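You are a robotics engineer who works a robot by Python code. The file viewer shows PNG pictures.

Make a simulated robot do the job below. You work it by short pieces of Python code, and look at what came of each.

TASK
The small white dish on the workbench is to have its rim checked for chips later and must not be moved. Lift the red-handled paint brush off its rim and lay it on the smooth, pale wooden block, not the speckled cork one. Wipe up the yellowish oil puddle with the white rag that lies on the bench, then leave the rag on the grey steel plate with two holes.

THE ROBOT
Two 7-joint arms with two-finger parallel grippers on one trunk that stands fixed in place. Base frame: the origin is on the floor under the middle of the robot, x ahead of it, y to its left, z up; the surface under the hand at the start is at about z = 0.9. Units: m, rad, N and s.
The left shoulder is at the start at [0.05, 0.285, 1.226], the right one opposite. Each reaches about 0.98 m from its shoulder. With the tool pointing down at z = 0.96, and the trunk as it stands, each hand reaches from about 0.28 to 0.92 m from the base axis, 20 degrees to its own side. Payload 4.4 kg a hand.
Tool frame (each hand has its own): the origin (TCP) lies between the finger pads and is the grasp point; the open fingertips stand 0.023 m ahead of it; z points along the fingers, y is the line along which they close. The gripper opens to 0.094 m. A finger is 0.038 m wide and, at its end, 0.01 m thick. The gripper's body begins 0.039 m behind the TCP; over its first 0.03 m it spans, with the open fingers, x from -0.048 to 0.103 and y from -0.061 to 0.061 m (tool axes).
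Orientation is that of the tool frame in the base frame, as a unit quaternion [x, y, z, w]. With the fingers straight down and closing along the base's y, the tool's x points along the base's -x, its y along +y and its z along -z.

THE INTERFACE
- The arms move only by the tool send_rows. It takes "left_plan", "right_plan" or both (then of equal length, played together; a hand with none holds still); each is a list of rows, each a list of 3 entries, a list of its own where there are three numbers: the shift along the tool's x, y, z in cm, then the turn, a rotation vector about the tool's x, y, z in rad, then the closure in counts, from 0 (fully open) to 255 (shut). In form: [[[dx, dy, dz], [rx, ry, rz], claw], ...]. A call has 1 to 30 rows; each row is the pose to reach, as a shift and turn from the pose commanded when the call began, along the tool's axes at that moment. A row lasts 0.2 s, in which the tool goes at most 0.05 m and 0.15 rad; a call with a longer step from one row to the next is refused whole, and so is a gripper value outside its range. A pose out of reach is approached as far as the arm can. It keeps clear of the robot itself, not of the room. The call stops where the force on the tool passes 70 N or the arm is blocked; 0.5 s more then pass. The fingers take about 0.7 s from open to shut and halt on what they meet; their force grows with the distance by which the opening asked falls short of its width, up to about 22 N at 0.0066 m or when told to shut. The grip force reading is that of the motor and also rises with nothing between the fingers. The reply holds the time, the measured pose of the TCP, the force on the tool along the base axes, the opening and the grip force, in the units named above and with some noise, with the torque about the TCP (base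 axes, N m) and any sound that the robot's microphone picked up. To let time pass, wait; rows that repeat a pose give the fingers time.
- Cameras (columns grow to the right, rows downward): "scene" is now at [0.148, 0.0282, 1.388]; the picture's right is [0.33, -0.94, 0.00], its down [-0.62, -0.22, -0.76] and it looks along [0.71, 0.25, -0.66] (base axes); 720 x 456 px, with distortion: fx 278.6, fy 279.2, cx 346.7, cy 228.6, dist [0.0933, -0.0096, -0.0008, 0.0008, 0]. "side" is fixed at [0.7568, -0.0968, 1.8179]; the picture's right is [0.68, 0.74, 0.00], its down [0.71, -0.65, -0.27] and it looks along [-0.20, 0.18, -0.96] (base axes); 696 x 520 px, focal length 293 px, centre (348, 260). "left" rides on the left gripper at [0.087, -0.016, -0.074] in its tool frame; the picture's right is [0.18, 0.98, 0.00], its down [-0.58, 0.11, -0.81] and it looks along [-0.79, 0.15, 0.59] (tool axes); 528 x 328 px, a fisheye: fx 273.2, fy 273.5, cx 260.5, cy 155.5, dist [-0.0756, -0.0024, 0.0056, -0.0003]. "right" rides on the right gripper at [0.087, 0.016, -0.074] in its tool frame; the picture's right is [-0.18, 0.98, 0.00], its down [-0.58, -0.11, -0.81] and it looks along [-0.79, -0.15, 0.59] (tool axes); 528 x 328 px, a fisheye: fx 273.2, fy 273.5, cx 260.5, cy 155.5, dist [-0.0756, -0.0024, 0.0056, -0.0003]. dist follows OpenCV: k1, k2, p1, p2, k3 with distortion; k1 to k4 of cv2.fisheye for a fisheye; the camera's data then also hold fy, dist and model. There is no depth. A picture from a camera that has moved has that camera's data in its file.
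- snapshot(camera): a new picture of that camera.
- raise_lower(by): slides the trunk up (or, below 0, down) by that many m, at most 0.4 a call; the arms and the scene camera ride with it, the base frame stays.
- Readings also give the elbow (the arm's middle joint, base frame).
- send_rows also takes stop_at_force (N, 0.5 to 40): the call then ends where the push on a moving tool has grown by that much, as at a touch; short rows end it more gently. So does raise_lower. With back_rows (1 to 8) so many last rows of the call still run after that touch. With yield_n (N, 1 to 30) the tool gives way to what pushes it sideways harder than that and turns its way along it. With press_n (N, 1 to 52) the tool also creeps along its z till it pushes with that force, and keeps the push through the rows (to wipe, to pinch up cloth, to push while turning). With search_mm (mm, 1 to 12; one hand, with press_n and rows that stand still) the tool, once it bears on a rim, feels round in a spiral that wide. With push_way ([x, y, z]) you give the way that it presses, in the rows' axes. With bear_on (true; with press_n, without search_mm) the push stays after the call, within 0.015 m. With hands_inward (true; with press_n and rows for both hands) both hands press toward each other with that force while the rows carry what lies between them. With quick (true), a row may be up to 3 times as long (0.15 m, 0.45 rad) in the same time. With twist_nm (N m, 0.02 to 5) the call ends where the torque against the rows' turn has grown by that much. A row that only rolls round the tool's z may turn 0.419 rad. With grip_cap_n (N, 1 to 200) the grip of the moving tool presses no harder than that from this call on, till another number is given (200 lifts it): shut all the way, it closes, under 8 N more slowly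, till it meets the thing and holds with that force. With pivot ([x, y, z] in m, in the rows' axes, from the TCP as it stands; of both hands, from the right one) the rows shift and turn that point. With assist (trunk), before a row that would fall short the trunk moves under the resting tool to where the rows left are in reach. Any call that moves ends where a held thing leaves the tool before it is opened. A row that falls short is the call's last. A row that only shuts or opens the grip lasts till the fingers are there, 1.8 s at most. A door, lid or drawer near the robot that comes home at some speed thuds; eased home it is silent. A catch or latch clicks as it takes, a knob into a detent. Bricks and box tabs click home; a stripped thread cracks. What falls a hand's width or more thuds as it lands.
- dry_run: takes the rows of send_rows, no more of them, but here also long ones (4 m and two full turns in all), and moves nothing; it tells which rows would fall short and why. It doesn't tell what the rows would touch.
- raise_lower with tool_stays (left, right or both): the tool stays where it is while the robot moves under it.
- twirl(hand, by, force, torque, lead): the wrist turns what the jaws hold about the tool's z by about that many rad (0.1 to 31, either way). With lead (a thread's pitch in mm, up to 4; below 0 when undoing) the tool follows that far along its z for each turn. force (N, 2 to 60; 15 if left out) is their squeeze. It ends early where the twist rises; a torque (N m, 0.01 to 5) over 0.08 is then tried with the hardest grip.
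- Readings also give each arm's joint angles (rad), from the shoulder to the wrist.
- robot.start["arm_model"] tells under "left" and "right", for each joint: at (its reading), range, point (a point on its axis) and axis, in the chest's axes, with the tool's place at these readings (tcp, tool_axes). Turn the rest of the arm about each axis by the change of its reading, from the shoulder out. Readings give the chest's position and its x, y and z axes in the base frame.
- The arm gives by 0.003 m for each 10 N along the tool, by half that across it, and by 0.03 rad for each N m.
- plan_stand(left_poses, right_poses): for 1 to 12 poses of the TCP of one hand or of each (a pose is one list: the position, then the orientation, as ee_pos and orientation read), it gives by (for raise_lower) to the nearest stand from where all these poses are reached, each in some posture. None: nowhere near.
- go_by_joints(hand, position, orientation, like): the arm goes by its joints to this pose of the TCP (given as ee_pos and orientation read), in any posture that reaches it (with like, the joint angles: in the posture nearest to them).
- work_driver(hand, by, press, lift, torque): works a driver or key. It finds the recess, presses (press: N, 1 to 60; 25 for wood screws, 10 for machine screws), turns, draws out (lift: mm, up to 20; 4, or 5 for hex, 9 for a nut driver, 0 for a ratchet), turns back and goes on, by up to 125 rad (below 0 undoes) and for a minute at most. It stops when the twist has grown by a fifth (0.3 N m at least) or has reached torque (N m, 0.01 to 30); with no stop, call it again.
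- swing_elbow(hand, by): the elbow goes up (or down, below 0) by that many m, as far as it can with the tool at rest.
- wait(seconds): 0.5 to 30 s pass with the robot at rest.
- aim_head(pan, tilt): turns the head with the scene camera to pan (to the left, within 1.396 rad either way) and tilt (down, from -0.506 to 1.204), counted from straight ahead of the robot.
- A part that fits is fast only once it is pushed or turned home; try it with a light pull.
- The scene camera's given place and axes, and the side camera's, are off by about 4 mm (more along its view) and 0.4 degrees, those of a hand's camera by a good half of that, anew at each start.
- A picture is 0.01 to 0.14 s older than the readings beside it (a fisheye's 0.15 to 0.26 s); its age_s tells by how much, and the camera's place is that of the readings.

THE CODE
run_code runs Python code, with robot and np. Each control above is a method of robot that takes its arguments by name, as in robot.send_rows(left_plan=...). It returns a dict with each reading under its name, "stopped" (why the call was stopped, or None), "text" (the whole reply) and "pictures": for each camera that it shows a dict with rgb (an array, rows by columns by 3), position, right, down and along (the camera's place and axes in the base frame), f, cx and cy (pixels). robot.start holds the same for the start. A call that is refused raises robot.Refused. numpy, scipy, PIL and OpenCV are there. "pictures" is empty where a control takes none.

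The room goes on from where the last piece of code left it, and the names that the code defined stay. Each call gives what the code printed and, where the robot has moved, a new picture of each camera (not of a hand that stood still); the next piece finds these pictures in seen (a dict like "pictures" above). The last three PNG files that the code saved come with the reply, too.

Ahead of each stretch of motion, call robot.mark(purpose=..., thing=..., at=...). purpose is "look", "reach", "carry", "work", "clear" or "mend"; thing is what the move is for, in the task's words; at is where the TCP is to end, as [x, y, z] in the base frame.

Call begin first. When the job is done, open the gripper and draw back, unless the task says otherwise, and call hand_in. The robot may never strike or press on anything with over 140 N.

Request:
begin()

```text
The code runs in /workdir/runs/start0.
t: 0.0
left_ee_pos: [0.5576, 0.4617, 1.1774]
left_orientation: [0.0, 1.0, 0.001, 0.001]
left_ft_force: [1.4, -0.4, -0.1]
left_wrist_torque: [-0.01, 0.02, -0.01]
left_finger_gap: 0.0939
left_finger_force: 0.1
left_joint angles: [1.236, 1.093, -0.85, 1.772, 1.496, -2.011, 0.606]
left_elbow: [0.2487, 0.6496, 1.1681]
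right_ee_pos: [0.5673, -0.1603, 1.1187]
right_orientation: [0.0, 1.0, 0.0, 0.0]
right_ft_force: [-0.2, -0.2, 0.4]
right_wrist_torque: [0.0, 0.0, 0.02]
right_finger_gap: 0.0936
right_finger_force: 0.1
right_joint angles: [1.491, 0.627, -1.339, 1.819, -1.588, 1.766, -1.958]
right_elbow: [0.4006, -0.5152, 1.2029]
trunk travel left (down, up): [-0.305, 0.258]
chest position: [0.0011, 0.0009, 1.2263]
chest axes: [[1.0, 0.0004, 0.0], [-0.0004, 1.0, 0.0], [0.0, 0.0, 1.0]]
head pan, tilt: [0.337, 0.716]
at 0 s; pictures: scene, right, left, side
```

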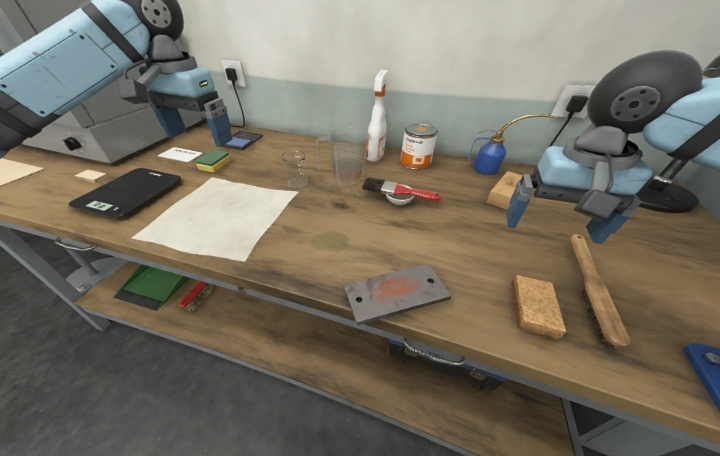

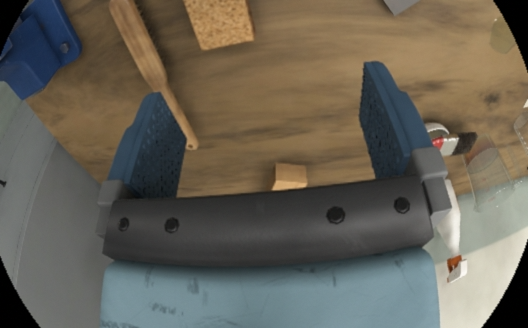

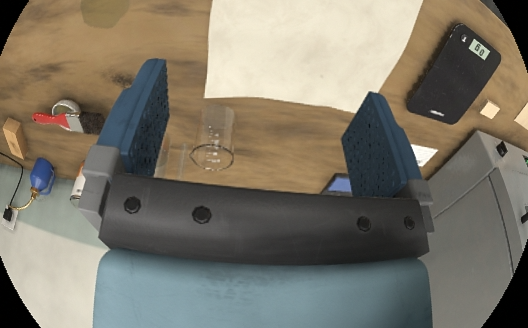

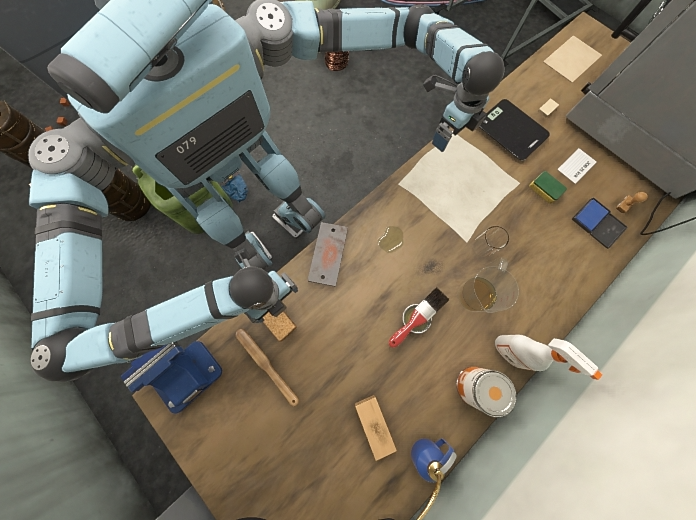

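```python
import cv2
from PIL import Image
from scipy.spatial.transform import Rotation as Rot
S=robot.start
print(S.keys())
for k,p in S['pictures'].items():
    print(k,{a:(b if a!='rgb' else b.shape) for a,b in p.items()})
print(S['arm_model'])
def crop(p,box,sc,name):
    im=Image.fromarray(p['rgb']).crop(box)
    im=im.resize((im.width*sc,im.height*sc),Image.BICUBIC); im.save(name)
P=S['pictures']
crop(P['side'],(290,190,530,480),4,'a.png')
crop(P['scene'],(290,130,560,330),4,'b.png')
crop(P['side'],(370,100,570,300),5,'c.png')
```

```text
dict_keys(['stopped', 'text', 't', 'left_ee_pos', 'left_orientation', 'left_ft_force', 'left_wrist_torque', 'left_finger_gap', 'left_finger_force', 'left_joint angles', 'left_elbow', 'right_ee_pos', 'right_orientation', 'right_ft_force', 'right_wrist_torque', 'right_finger_gap', 'right_finger_force', 'right_joint angles', 'right_elbow', 'trunk travel left (down, up)', 'chest position', 'chest axes', 'head pan, tilt', 'pictures', 'arm_model'])
scene {'position': array([0.148 , 0.0282, 1.388 ]), 'right': array([ 0.3301, -0.944 ,  0.    ]), 'down': array([-0.6188, -0.2164, -0.7552]), 'along': array([ 0.7129,  0.2493, -0.6555]), 'f': 278.6, 'cx': 346.7, 'cy': 228.6, 'fy': 279.2, 'dist': array([ 0.0933, -0.0096, -0.0008,  0.0008,  0.    ]), 'model': 'radial', 'age_s': 0.026, 'rgb': (456, 720, 3)}
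right {'position': array([ 0.4814, -0.1435,  1.1907]), 'right': array([1.850e-01, 9.827e-01, 2.000e-04]), 'down': array([ 0.582 , -0.1097,  0.8058]), 'along': array([ 0.7919, -0.149 , -0.5922]), 'f': 273.2, 'cx': 260.5, 'cy': 155.5, 'fy': 273.5, 'dist': array([-0.0756, -0.0024,  0.0056, -0.0003]), 'model': 'fisheye', 'age_s': 0.163, 'rgb': (328, 528, 3)}
left {'position': array([0.4719, 0.445 , 1.2508]), 'right': array([-1.847e-01,  9.828e-01, -8.000e-04]), 'down': array([0.5809, 0.1097, 0.8066]), 'along': array([ 0.7928,  0.1485, -0.5912]), 'f': 273.2, 'cx': 260.5, 'cy': 155.5, 'fy': 273.5, 'dist': array([-0.0756, -0.0024,  0.0056, -0.0003]), 'model': 'fisheye', 'age_s': 0.182, 'rgb': (328, 528, 3)}
side {'position': array([ 0.7568, -0.0968,  1.8179]), 'right': array([0.6763, 0.7367, 0.    ]), 'down': array([ 0.7098, -0.6516, -0.2674]), 'along': array([-0.197 ,  0.1808, -0.9636]), 'f': 293.4, 'cx': 348.0, 'cy': 260.0, 'age_s': 0.035, 'rgb': (520, 696, 3)}
{'left': {'at': [1.23517, 1.09275, -0.84963, 1.77099, 1.49592, -2.0101, 0.60615], 'range': [[-1.15192, 2.96706], [-0.40143, 2.56563], [-2.56563, 2.56563], [0.03491, 2.51327], [-2.86234, 2.86234], [-2.00713, 2.00713], [-3.00197, 3.00197]], 'point': [[0.05, 0.2094, 0.0], [0.05, 0.285, 0.0], [0.1047, 0.3969, -0.0191], [0.2494, 0.651, -0.0556], [0.3564, 0.6011, -0.0024], [0.5588, 0.461, 0.1134], [0.5588, 0.461, 0.0584]], 'axis': [[0.0, -1.0, 0.0], [0.3294, 0.0, 0.9442], [-0.4343, -0.8879, 0.1515], [0.3062, -0.3037, -0.9022], [-0.7438, 0.5151, -0.4259], [-0.5695, -0.822, 0.0004], [-0.0003, 0.0007, 1.0]], 'slides': [False, False, False, False, False, False, False], 'tcp': [0.5588, 0.4609, -0.0486], 'tool_axes': [[-1.0, -0.0002, -0.0003], [-0.0002, 1.0, -0.0007], [0.0003, -0.0007, -1.0]]}, 'right': {'at': [1.49103, 0.62605, -1.33849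, 1.81863, -1.58825, 1.76697, -1.95739], 'range': [[-1.15192, 2.96706], [-0.40143, 2.56563], [-2.56563, 2.56563], [0.03491, 2.51327], [-2.86234, 2.86234], [-2.00713, 2.00713], [-3.00197, 3.00197]], 'point': [[0.05, -0.2094, 0.0], [0.05, -0.285, 0.0], [0.1518, -0.3588, -0.0081], [0.401, -0.5154, -0.0234], [0.467, -0.4066, 0.0011], [0.5678, -0.1596, 0.0539], [0.5678, -0.1596, -0.0011]], 'axis': [[0.0, -1.0, 0.0], [-0.0797, 0.0, -0.9968], [0.8077, -0.586, -0.0646], [-0.057, -0.1866, 0.9808], [0.3708, 0.9082, 0.1943], [-0.9258, 0.378, 0.0003], [-0.0005, -0.0004, -1.0]], 'slides': [False, False, False, False, False, False, False], 'tcp': [0.5678, -0.1597, -0.1081], 'tool_axes': [[-1.0, 0.0009, 0.0005], [0.0009, 1.0, -0.0004], [-0.0005, -0.0004, -1.0]]}}
at 0 s; pictures: a.png, b.png, c.png
```

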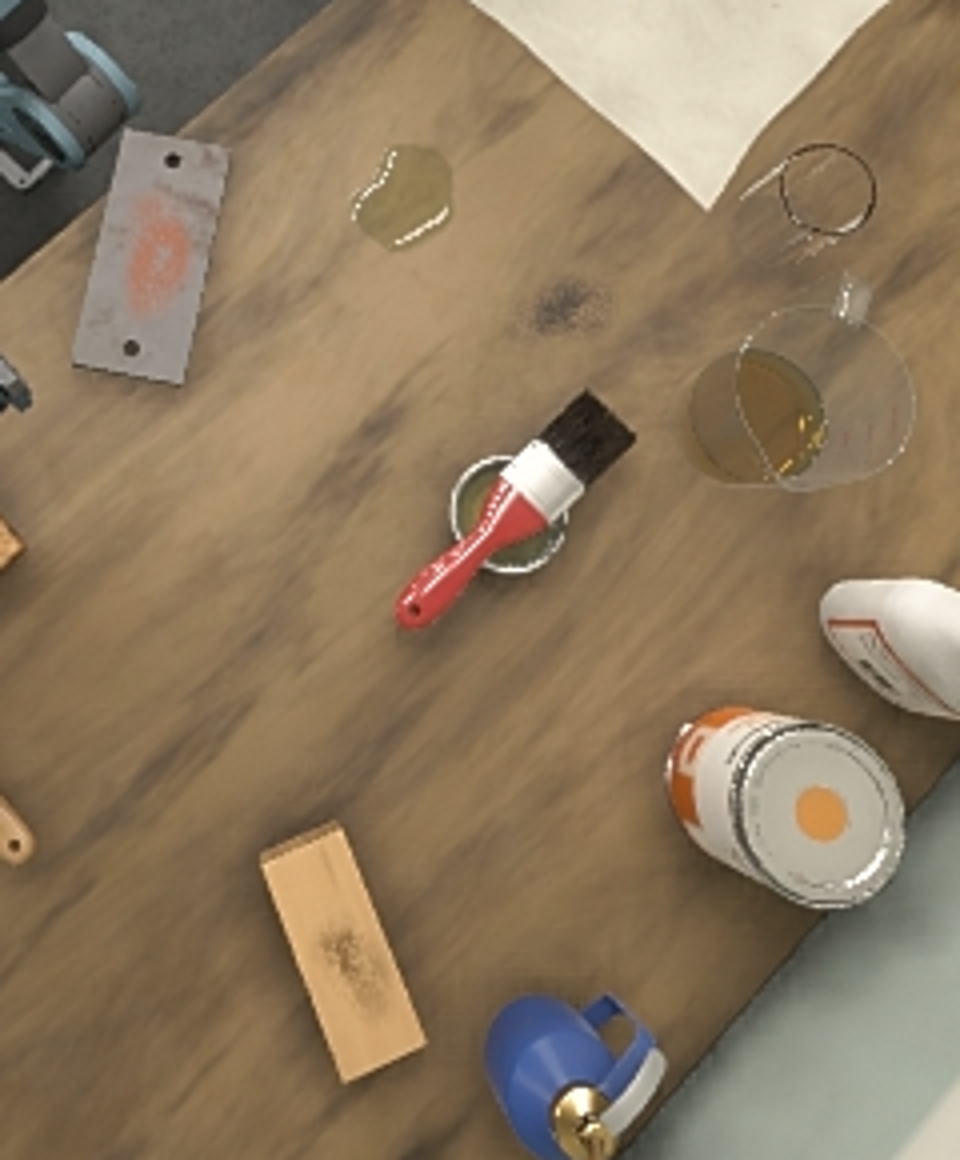

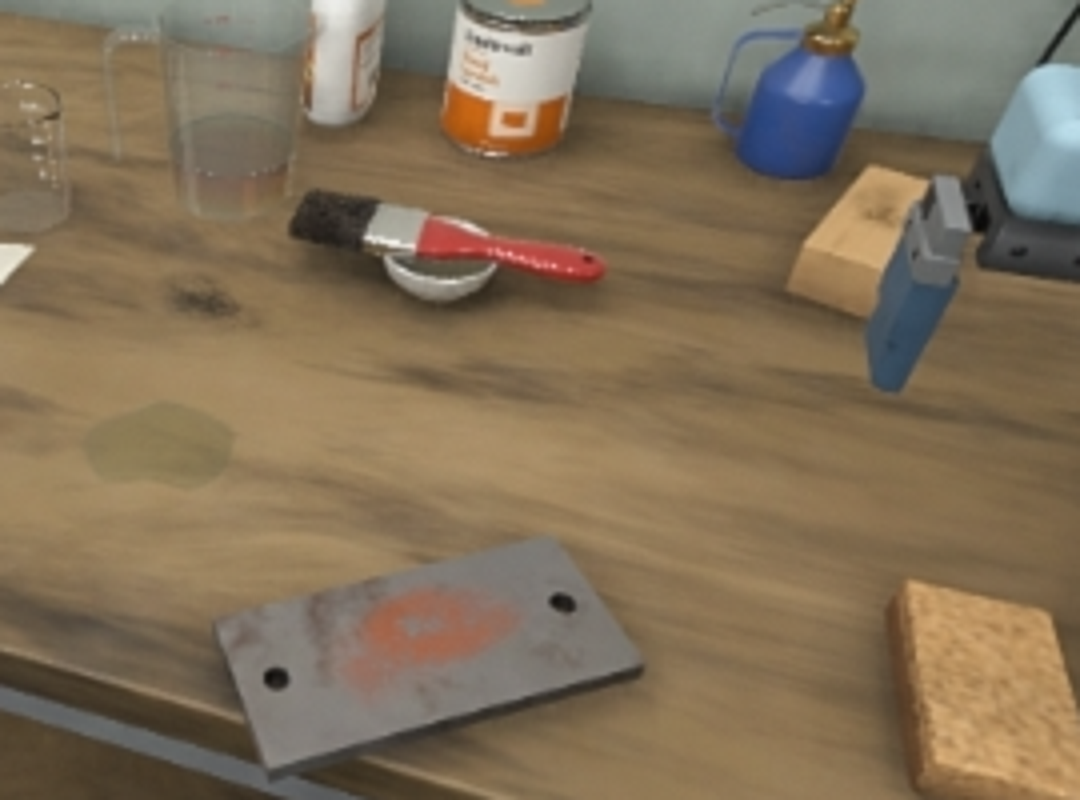

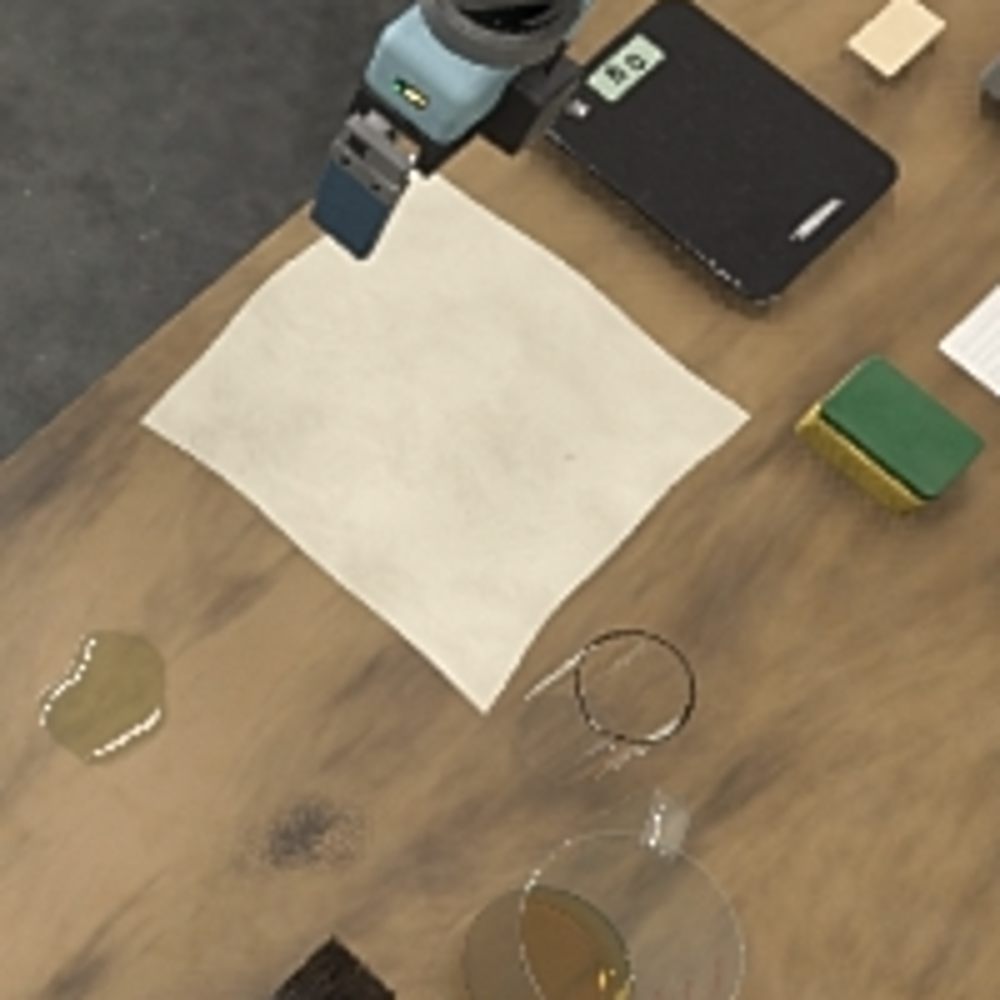

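```python
def Kof(p): return np.array([[p['f'],0,p['cx']],[0,p.get('fy',p['f']),p['cy']],[0,0,1.]])
def Rof(p): return np.stack([p['right'],p['down'],p['along']],1)
def ray(p,u,v):
    pt=np.array([[[u,v]]],float); K=Kof(p)
    m=p.get('model')
    if m=='fisheye': n=cv2.fisheye.undistortPoints(pt,K,np.array(p['dist'],float))[0,0]
    elif m=='radial': n=cv2.undistortPointsIter(pt,K,np.array(p['dist'],float),None,None,(3,100,1e-9))[0,0]
    else: n=np.array([(u-p['cx'])/p['f'],(v-p['cy'])/p['f']])
    d=Rof(p)@np.array([n[0],n[1],1.]); return np.array(p['position'],float),d/np.linalg.norm(d)
def onz(p,u,v,z):
    o,d=ray(p,u,v); return o+d*(z-o[2])/d[2]
def proj(p,X):
    X=np.atleast_2d(np.array(X,float)); c=(X-p['position'])@Rof(p); K=Kof(p); m=p.get('model')
    if m=='fisheye': return cv2.fisheye.projectPoints(c[None],np.zeros(3),np.zeros(3),K,np.array(p['dist'],float))[0].reshape(-1,2)
    return cv2.projectPoints(c,np.zeros(3),np.zeros(3),K,np.array(p['dist'],float) if m else np.zeros(5))[0].reshape(-1,2)
def tri(obs):
    A=np.zeros((3,3));b=np.zeros(3);rs=[]
    for p,u,v in obs:
        o,d=ray(p,u,v);M=np.eye(3)-np.outer(d,d);A+=M;b+=M@o;rs.append((o,M))
    X=np.linalg.solve(A,b); return X,[round(float(np.linalg.norm(M@(X-o))),4) for o,M in rs]
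np.set_printoptions(precision=4,suppress=True)
def cs(box,sc): return lambda x,y:(box[0]+(x+.5)/sc-.5,box[1]+(y+.5)/sc-.5)
a=cs((290,190),4);b=cs((290,130),4);c=cs((370,100),5)
sd,sn=P['side'],P['scene']
pts={'hole1':((173,160),(276,679)),'hole2':((131,348),(563,603)),'pl1':((127,130),(270,770)),'pl2':((230,148),(215,622)),'pl3':((183,383),(551,537)),'pl4':((73,364),(643,663)),
'brushhole':((414,609),(588,260)),'bristle near':((587,390),(291,227)),'bristle far':((636,436),(309,190)),'ferr near':((502,474),(416,248)),'ferr far':((550,522),(431,213)),
'puddle':((403,196),(160,445)),'blk nl top':((343,828),(803,246)),'blk fl':((426,1044),(873,167)),'blk nl bottom':((338,820),(788,289)),'stain':((563,306),(203,298))}
for k,(u,v) in pts.items(): print(k,*tri([(sd,*a(*u)),(sn,*b(*v))]))
for k,u,v in [('rag nr',(142,420),(245,261)),('rag fr',(486,713),(298,191.5)),('rag fl',(750,415),(212,178))]:
    print(k,*tri([(sd,*c(*u)),(sn,*v)]))
def ortho(p,x0,x1,y0,y1,z,res=0.001):
    xs=np.arange(x1,x0,-res);ys=np.arange(y1,y0,-res)
    X,Y=np.meshgrid(xs,ys,indexing='ij')
    uv=proj(p,np.stack([X.ravel(),Y.ravel(),np.full(X.size,z)],1)).astype(np.float32)
    im=cv2.remap(p['rgb'],uv[:,0].reshape(X.shape),uv[:,1].reshape(X.shape),cv2.INTER_CUBIC)
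    return im
def grid(im,x0,x1,y0,y1,res,step=0.05):
    im=im.copy(); ov=im.copy()
    for x in np.arange(np.ceil(x0/step)*step,x1,step):
        r=int(round((x1-x)/res)); cv2.line(ov,(0,r),(im.shape[1],r),(0,255,255),1)
    for y in np.arange(np.ceil(y0/step)*step,y1,step):
        r=int(round((y1-y)/res)); cv2.line(ov,(r,0),(r,im.shape[0]),(0,255,255),1)
    im=cv2.addWeighted(im,.75,ov,.25,0)
    for x in np.arange(np.ceil(x0/step)*step,x1,step):
        r=int(round((x1-x)/res));cv2.putText(im,'%.2f'%x,(0,r),0,.4,(0,255,255),1)
    for y in np.arange(np.ceil(y0/step)*step,y1,step):
        r=int(round((y1-y)/res));cv2.putText(im,'%.2f'%y,(r,12),0,.4,(0,255,255),1)
    return im
def og(p,x0,x1,y0,y1,z,res,name,step=0.05):
    Image.fromarray(grid(ortho(p,x0,x1,y0,y1,z,res),x0,x1,y0,y1,res,step)).save(name)
og(sd,.3,1.15,-.45,.8,.9,.001,'a.png'); og(sn,.3,1.15,-.45,.8,.9,.001,'b.png')
```

```text
hole1 [0.4635 0.1095 0.9194] [0.0043, 0.0043]
hole2 [ 0.5592 -0.0186  0.9186] [0.0052, 0.0052]
pl1 [0.4175 0.0988 0.9173] [0.0035, 0.0035]
pl2 [0.4869 0.1505 0.9184] [0.0036, 0.0036]
pl3 [ 0.6068 -0.0072  0.9156] [0.0049, 0.0049]
pl4 [ 0.5376 -0.0602  0.915 ] [0.0052, 0.0052]
brushhole [0.8457 0.0028 0.9456] [0.0053, 0.0053]
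bristle near [0.8206 0.2105 0.945 ] [0.0046, 0.0046]
bristle far [0.8685 0.2108 0.9487] [0.0048, 0.0048]
ferr near [0.8211 0.1181 0.9464] [0.005, 0.005]
ferr far [0.8689 0.118  0.9473] [0.0044, 0.0044]
puddle [0.6107 0.2307 0.9079] [0.0046, 0.0046]
blk nl top [ 0.9161 -0.1349  0.9418] [0.0054, 0.0054]
blk fl [ 1.0467 -0.1853  0.9421] [0.0053, 0.0053]
blk nl bottom [ 0.9164 -0.1362  0.9054] [0.0049, 0.0049]
stain [0.7637 0.2587 0.909 ] [0.0044, 0.0044]
rag nr [0.485  0.3898 0.9091] [0.0024, 0.0024]
rag fr [0.7888 0.4085 0.9037] [0.0042, 0.0042]
rag fl [0.7679 0.7092 0.9019] [0.0018, 0.0018]
at 0 s; pictures: a.png, b.png
```

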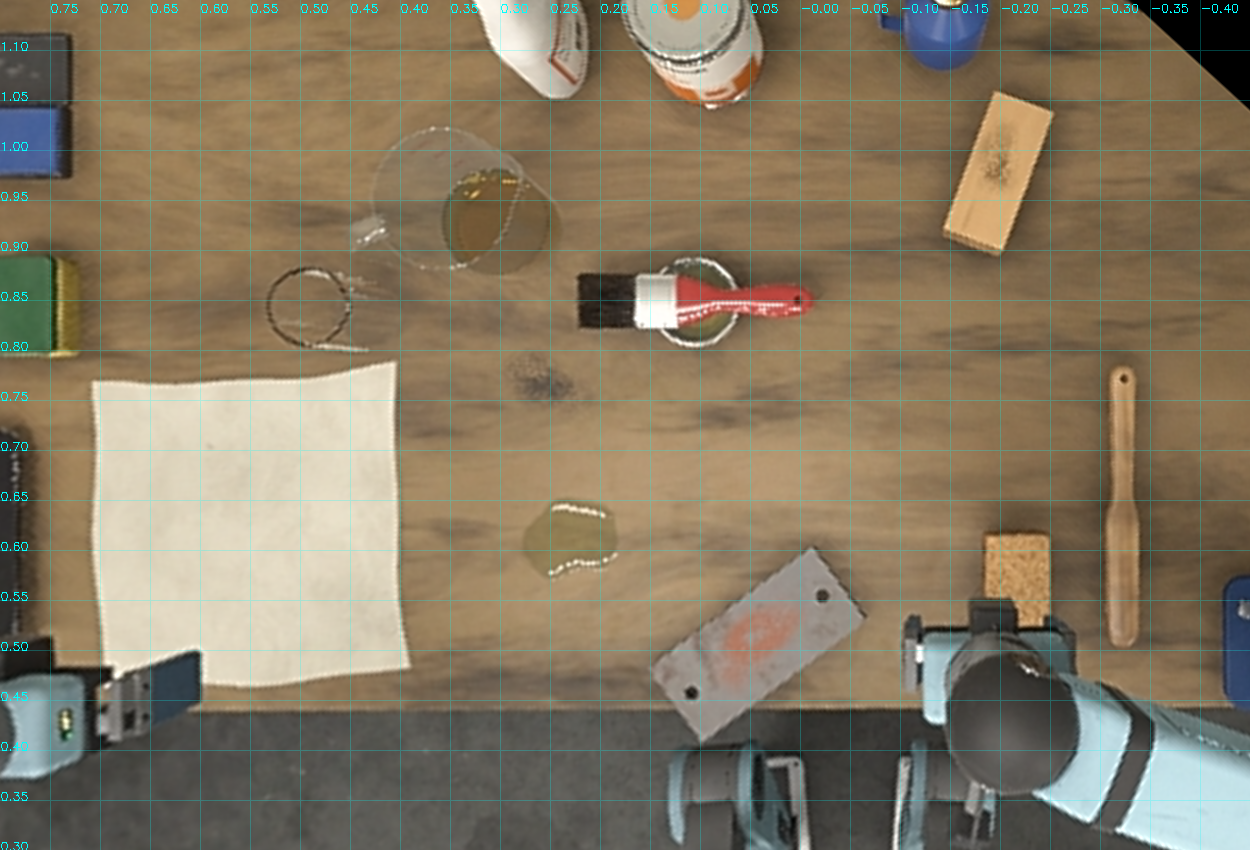

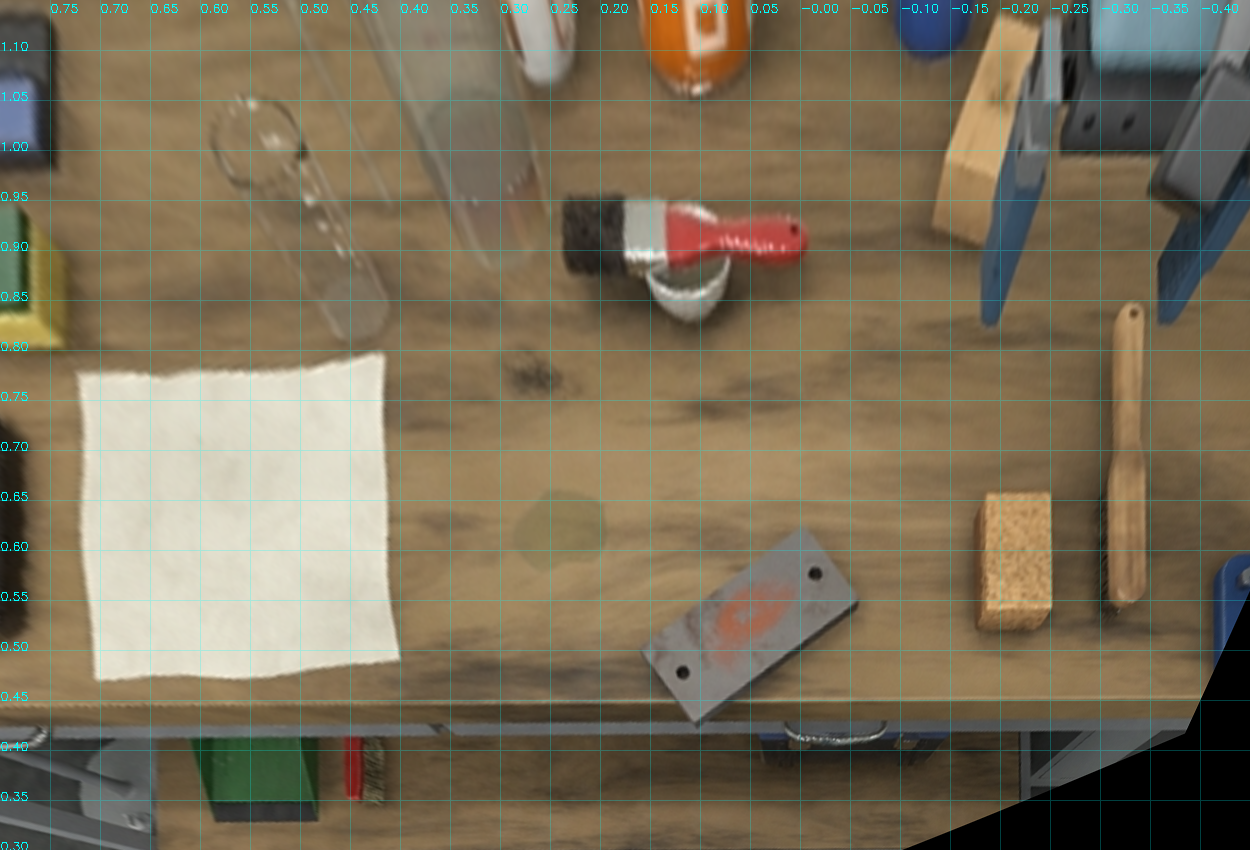

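```python
def avg(cam,n=6):
    ps=[robot.snapshot(camera=cam)['pictures'][cam] for i in range(n)]
    p=dict(ps[-1]); p['rgb']=np.mean([q['rgb'].astype(float) for q in ps],0).round().astype(np.uint8)
    for k in ['position','right','down','along']: p[k]=np.mean([q[k] for q in ps],0)
    return p
A0={k:avg(k,4) for k in ['left','right','scene','side']}
crop(A0['left'],(0,0,528,328),3,'a.png');crop(A0['right'],(0,0,528,328),3,'b.png')
og(A0['left'],.3,1.15,-.45,.8,.9,.001,'c.png')
```

```text
at 0 s; pictures: a.png, b.png, c.png
```

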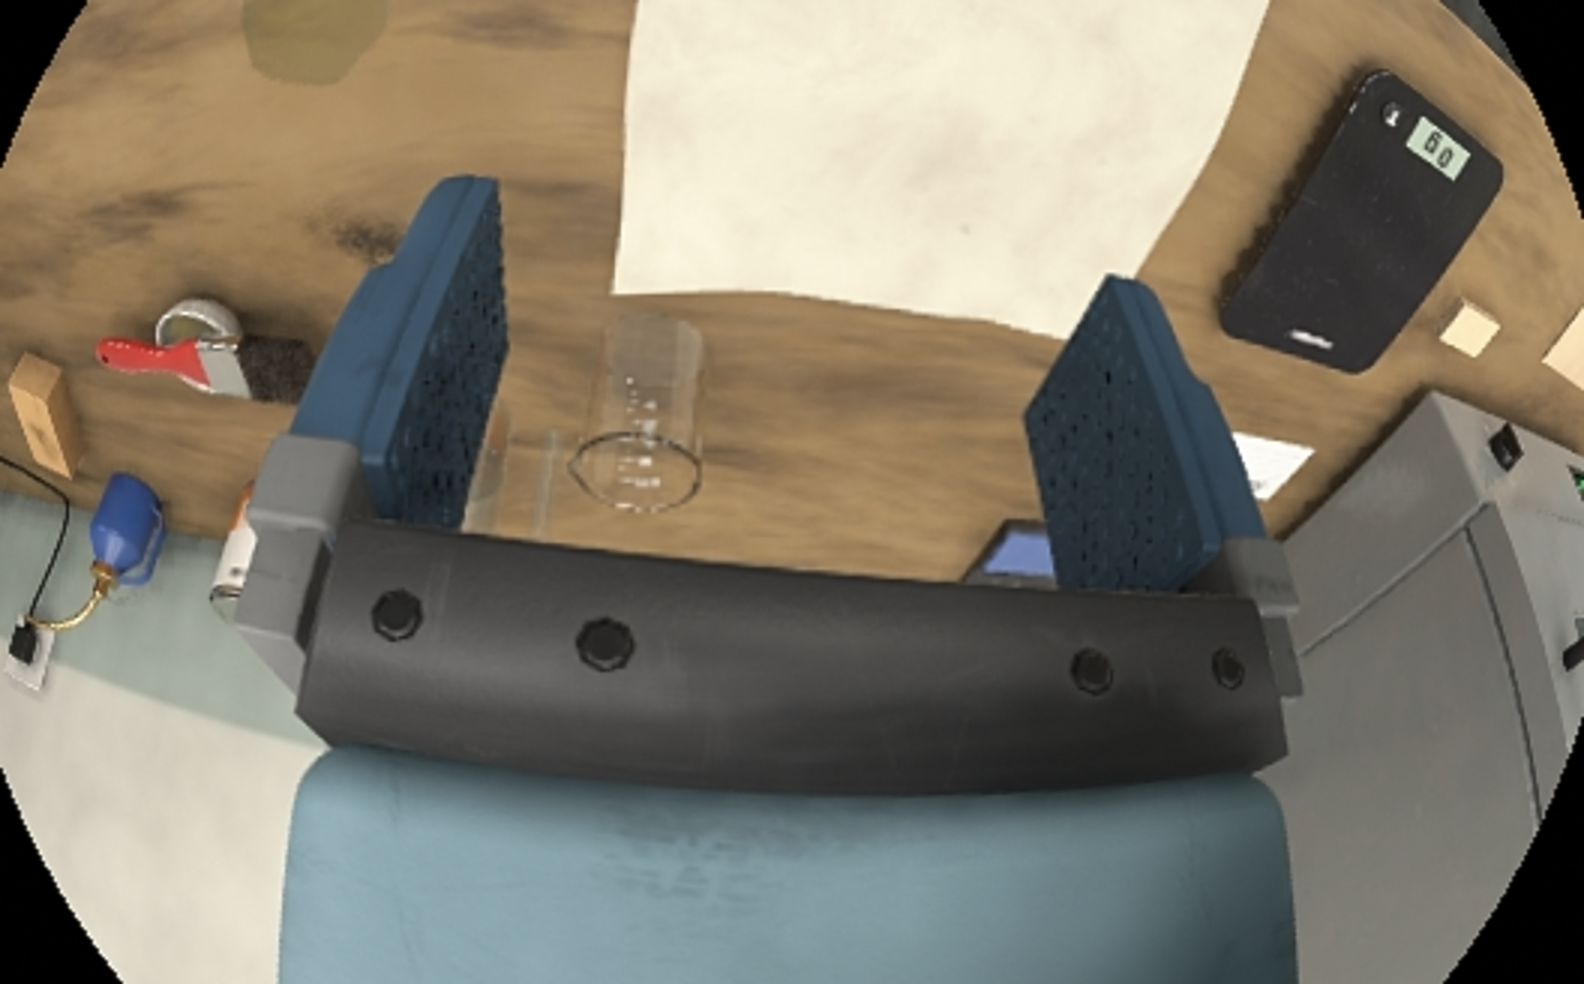

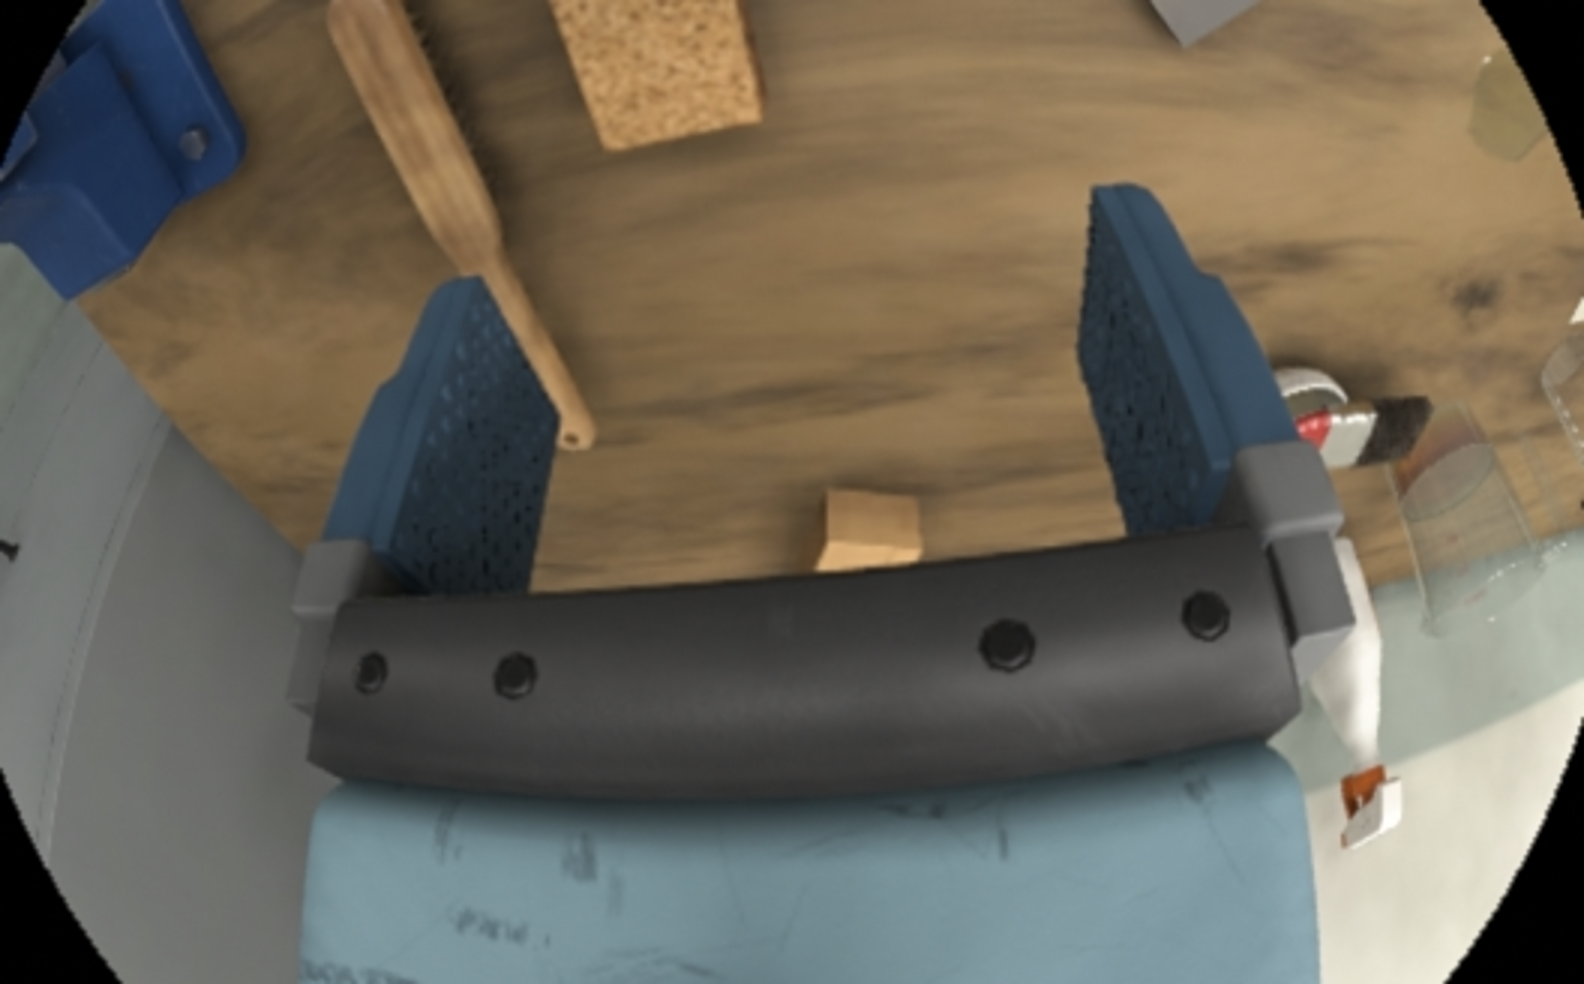

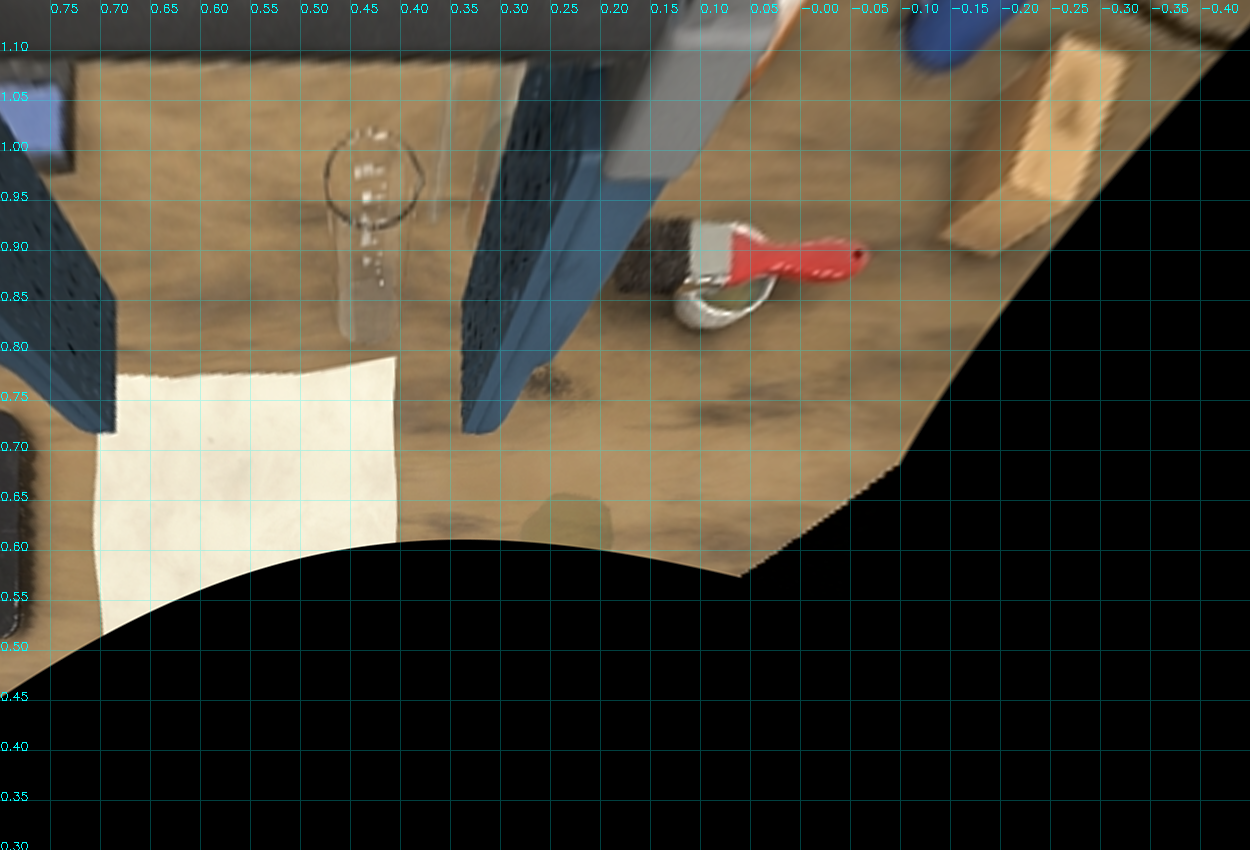

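```python
crop(A0['side'],(375,275,465,365),12,'a.png');crop(A0['scene'],(350,160,460,220),12,'b.png');crop(A0['side'],(180,300,480,490),5,'c.png')
```

```text
at 0 s; pictures: a.png, b.png, c.png
```

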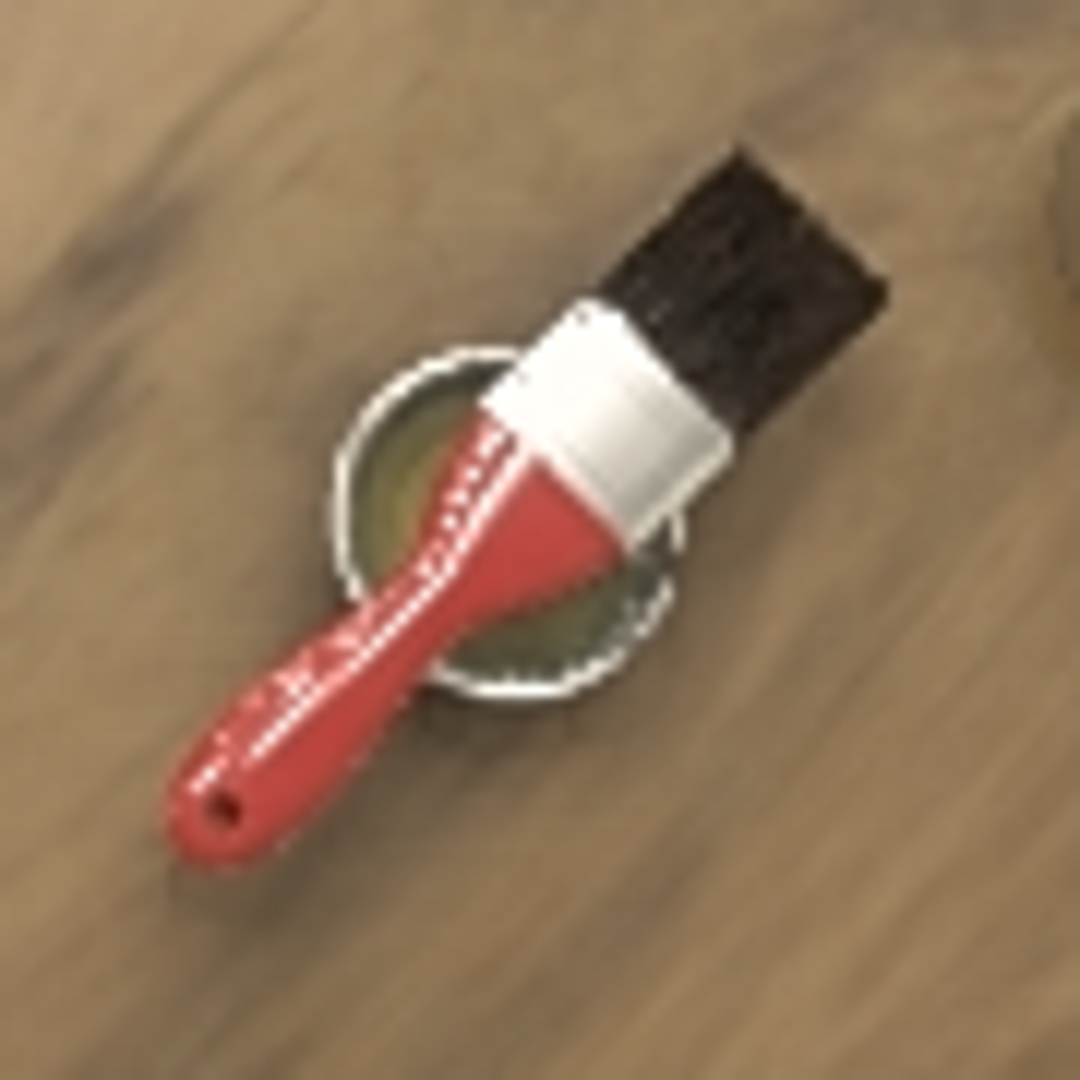

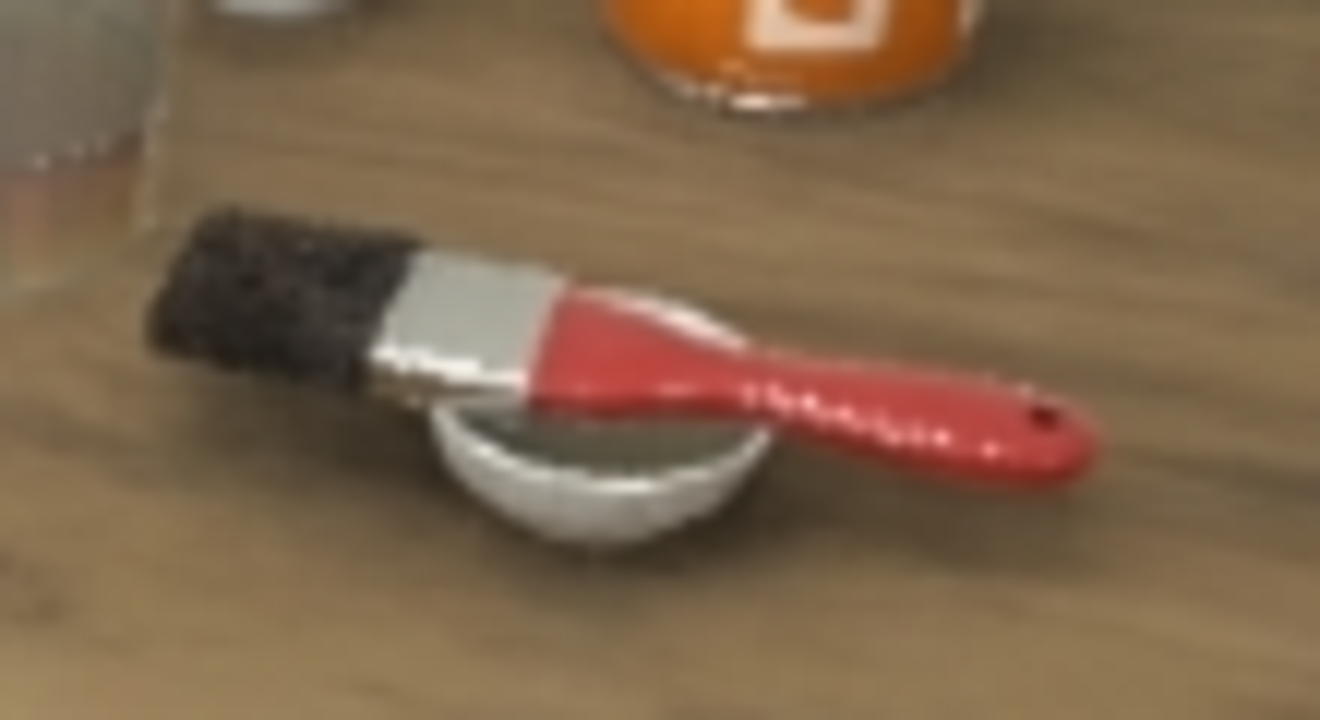

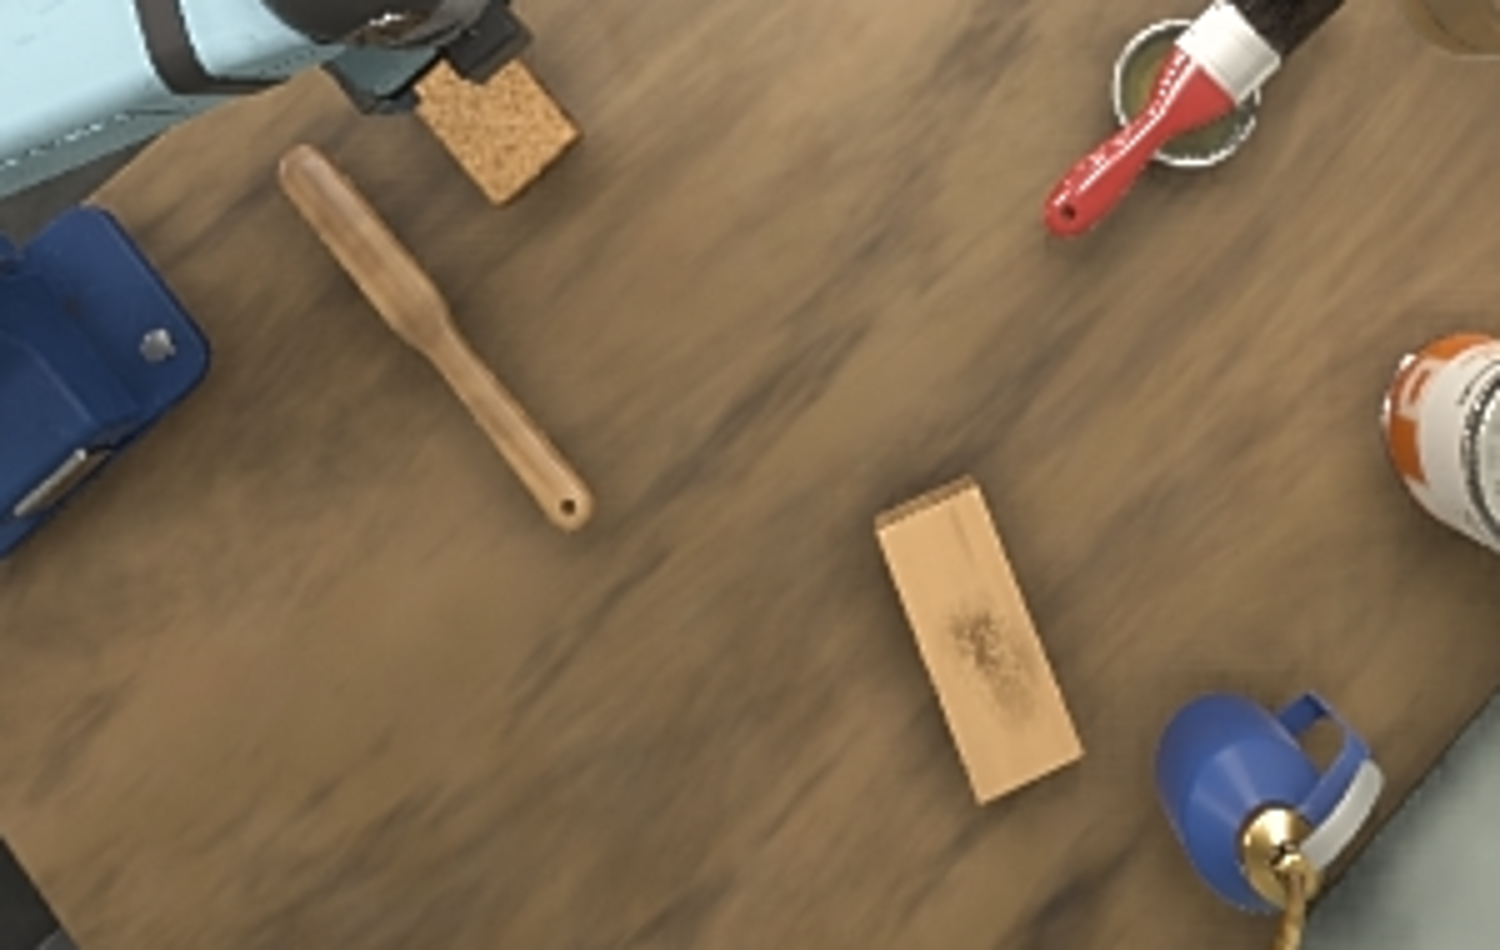

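```python
crop(A0['scene'],(460,130,720,400),5,'a.png');crop(A0['left'],(0,80,130,210),9,'b.png');crop(A0['right'],(400,80,528,210),9,'c.png')
```

```text
at 0 s; pictures: a.png, b.png, c.png
```

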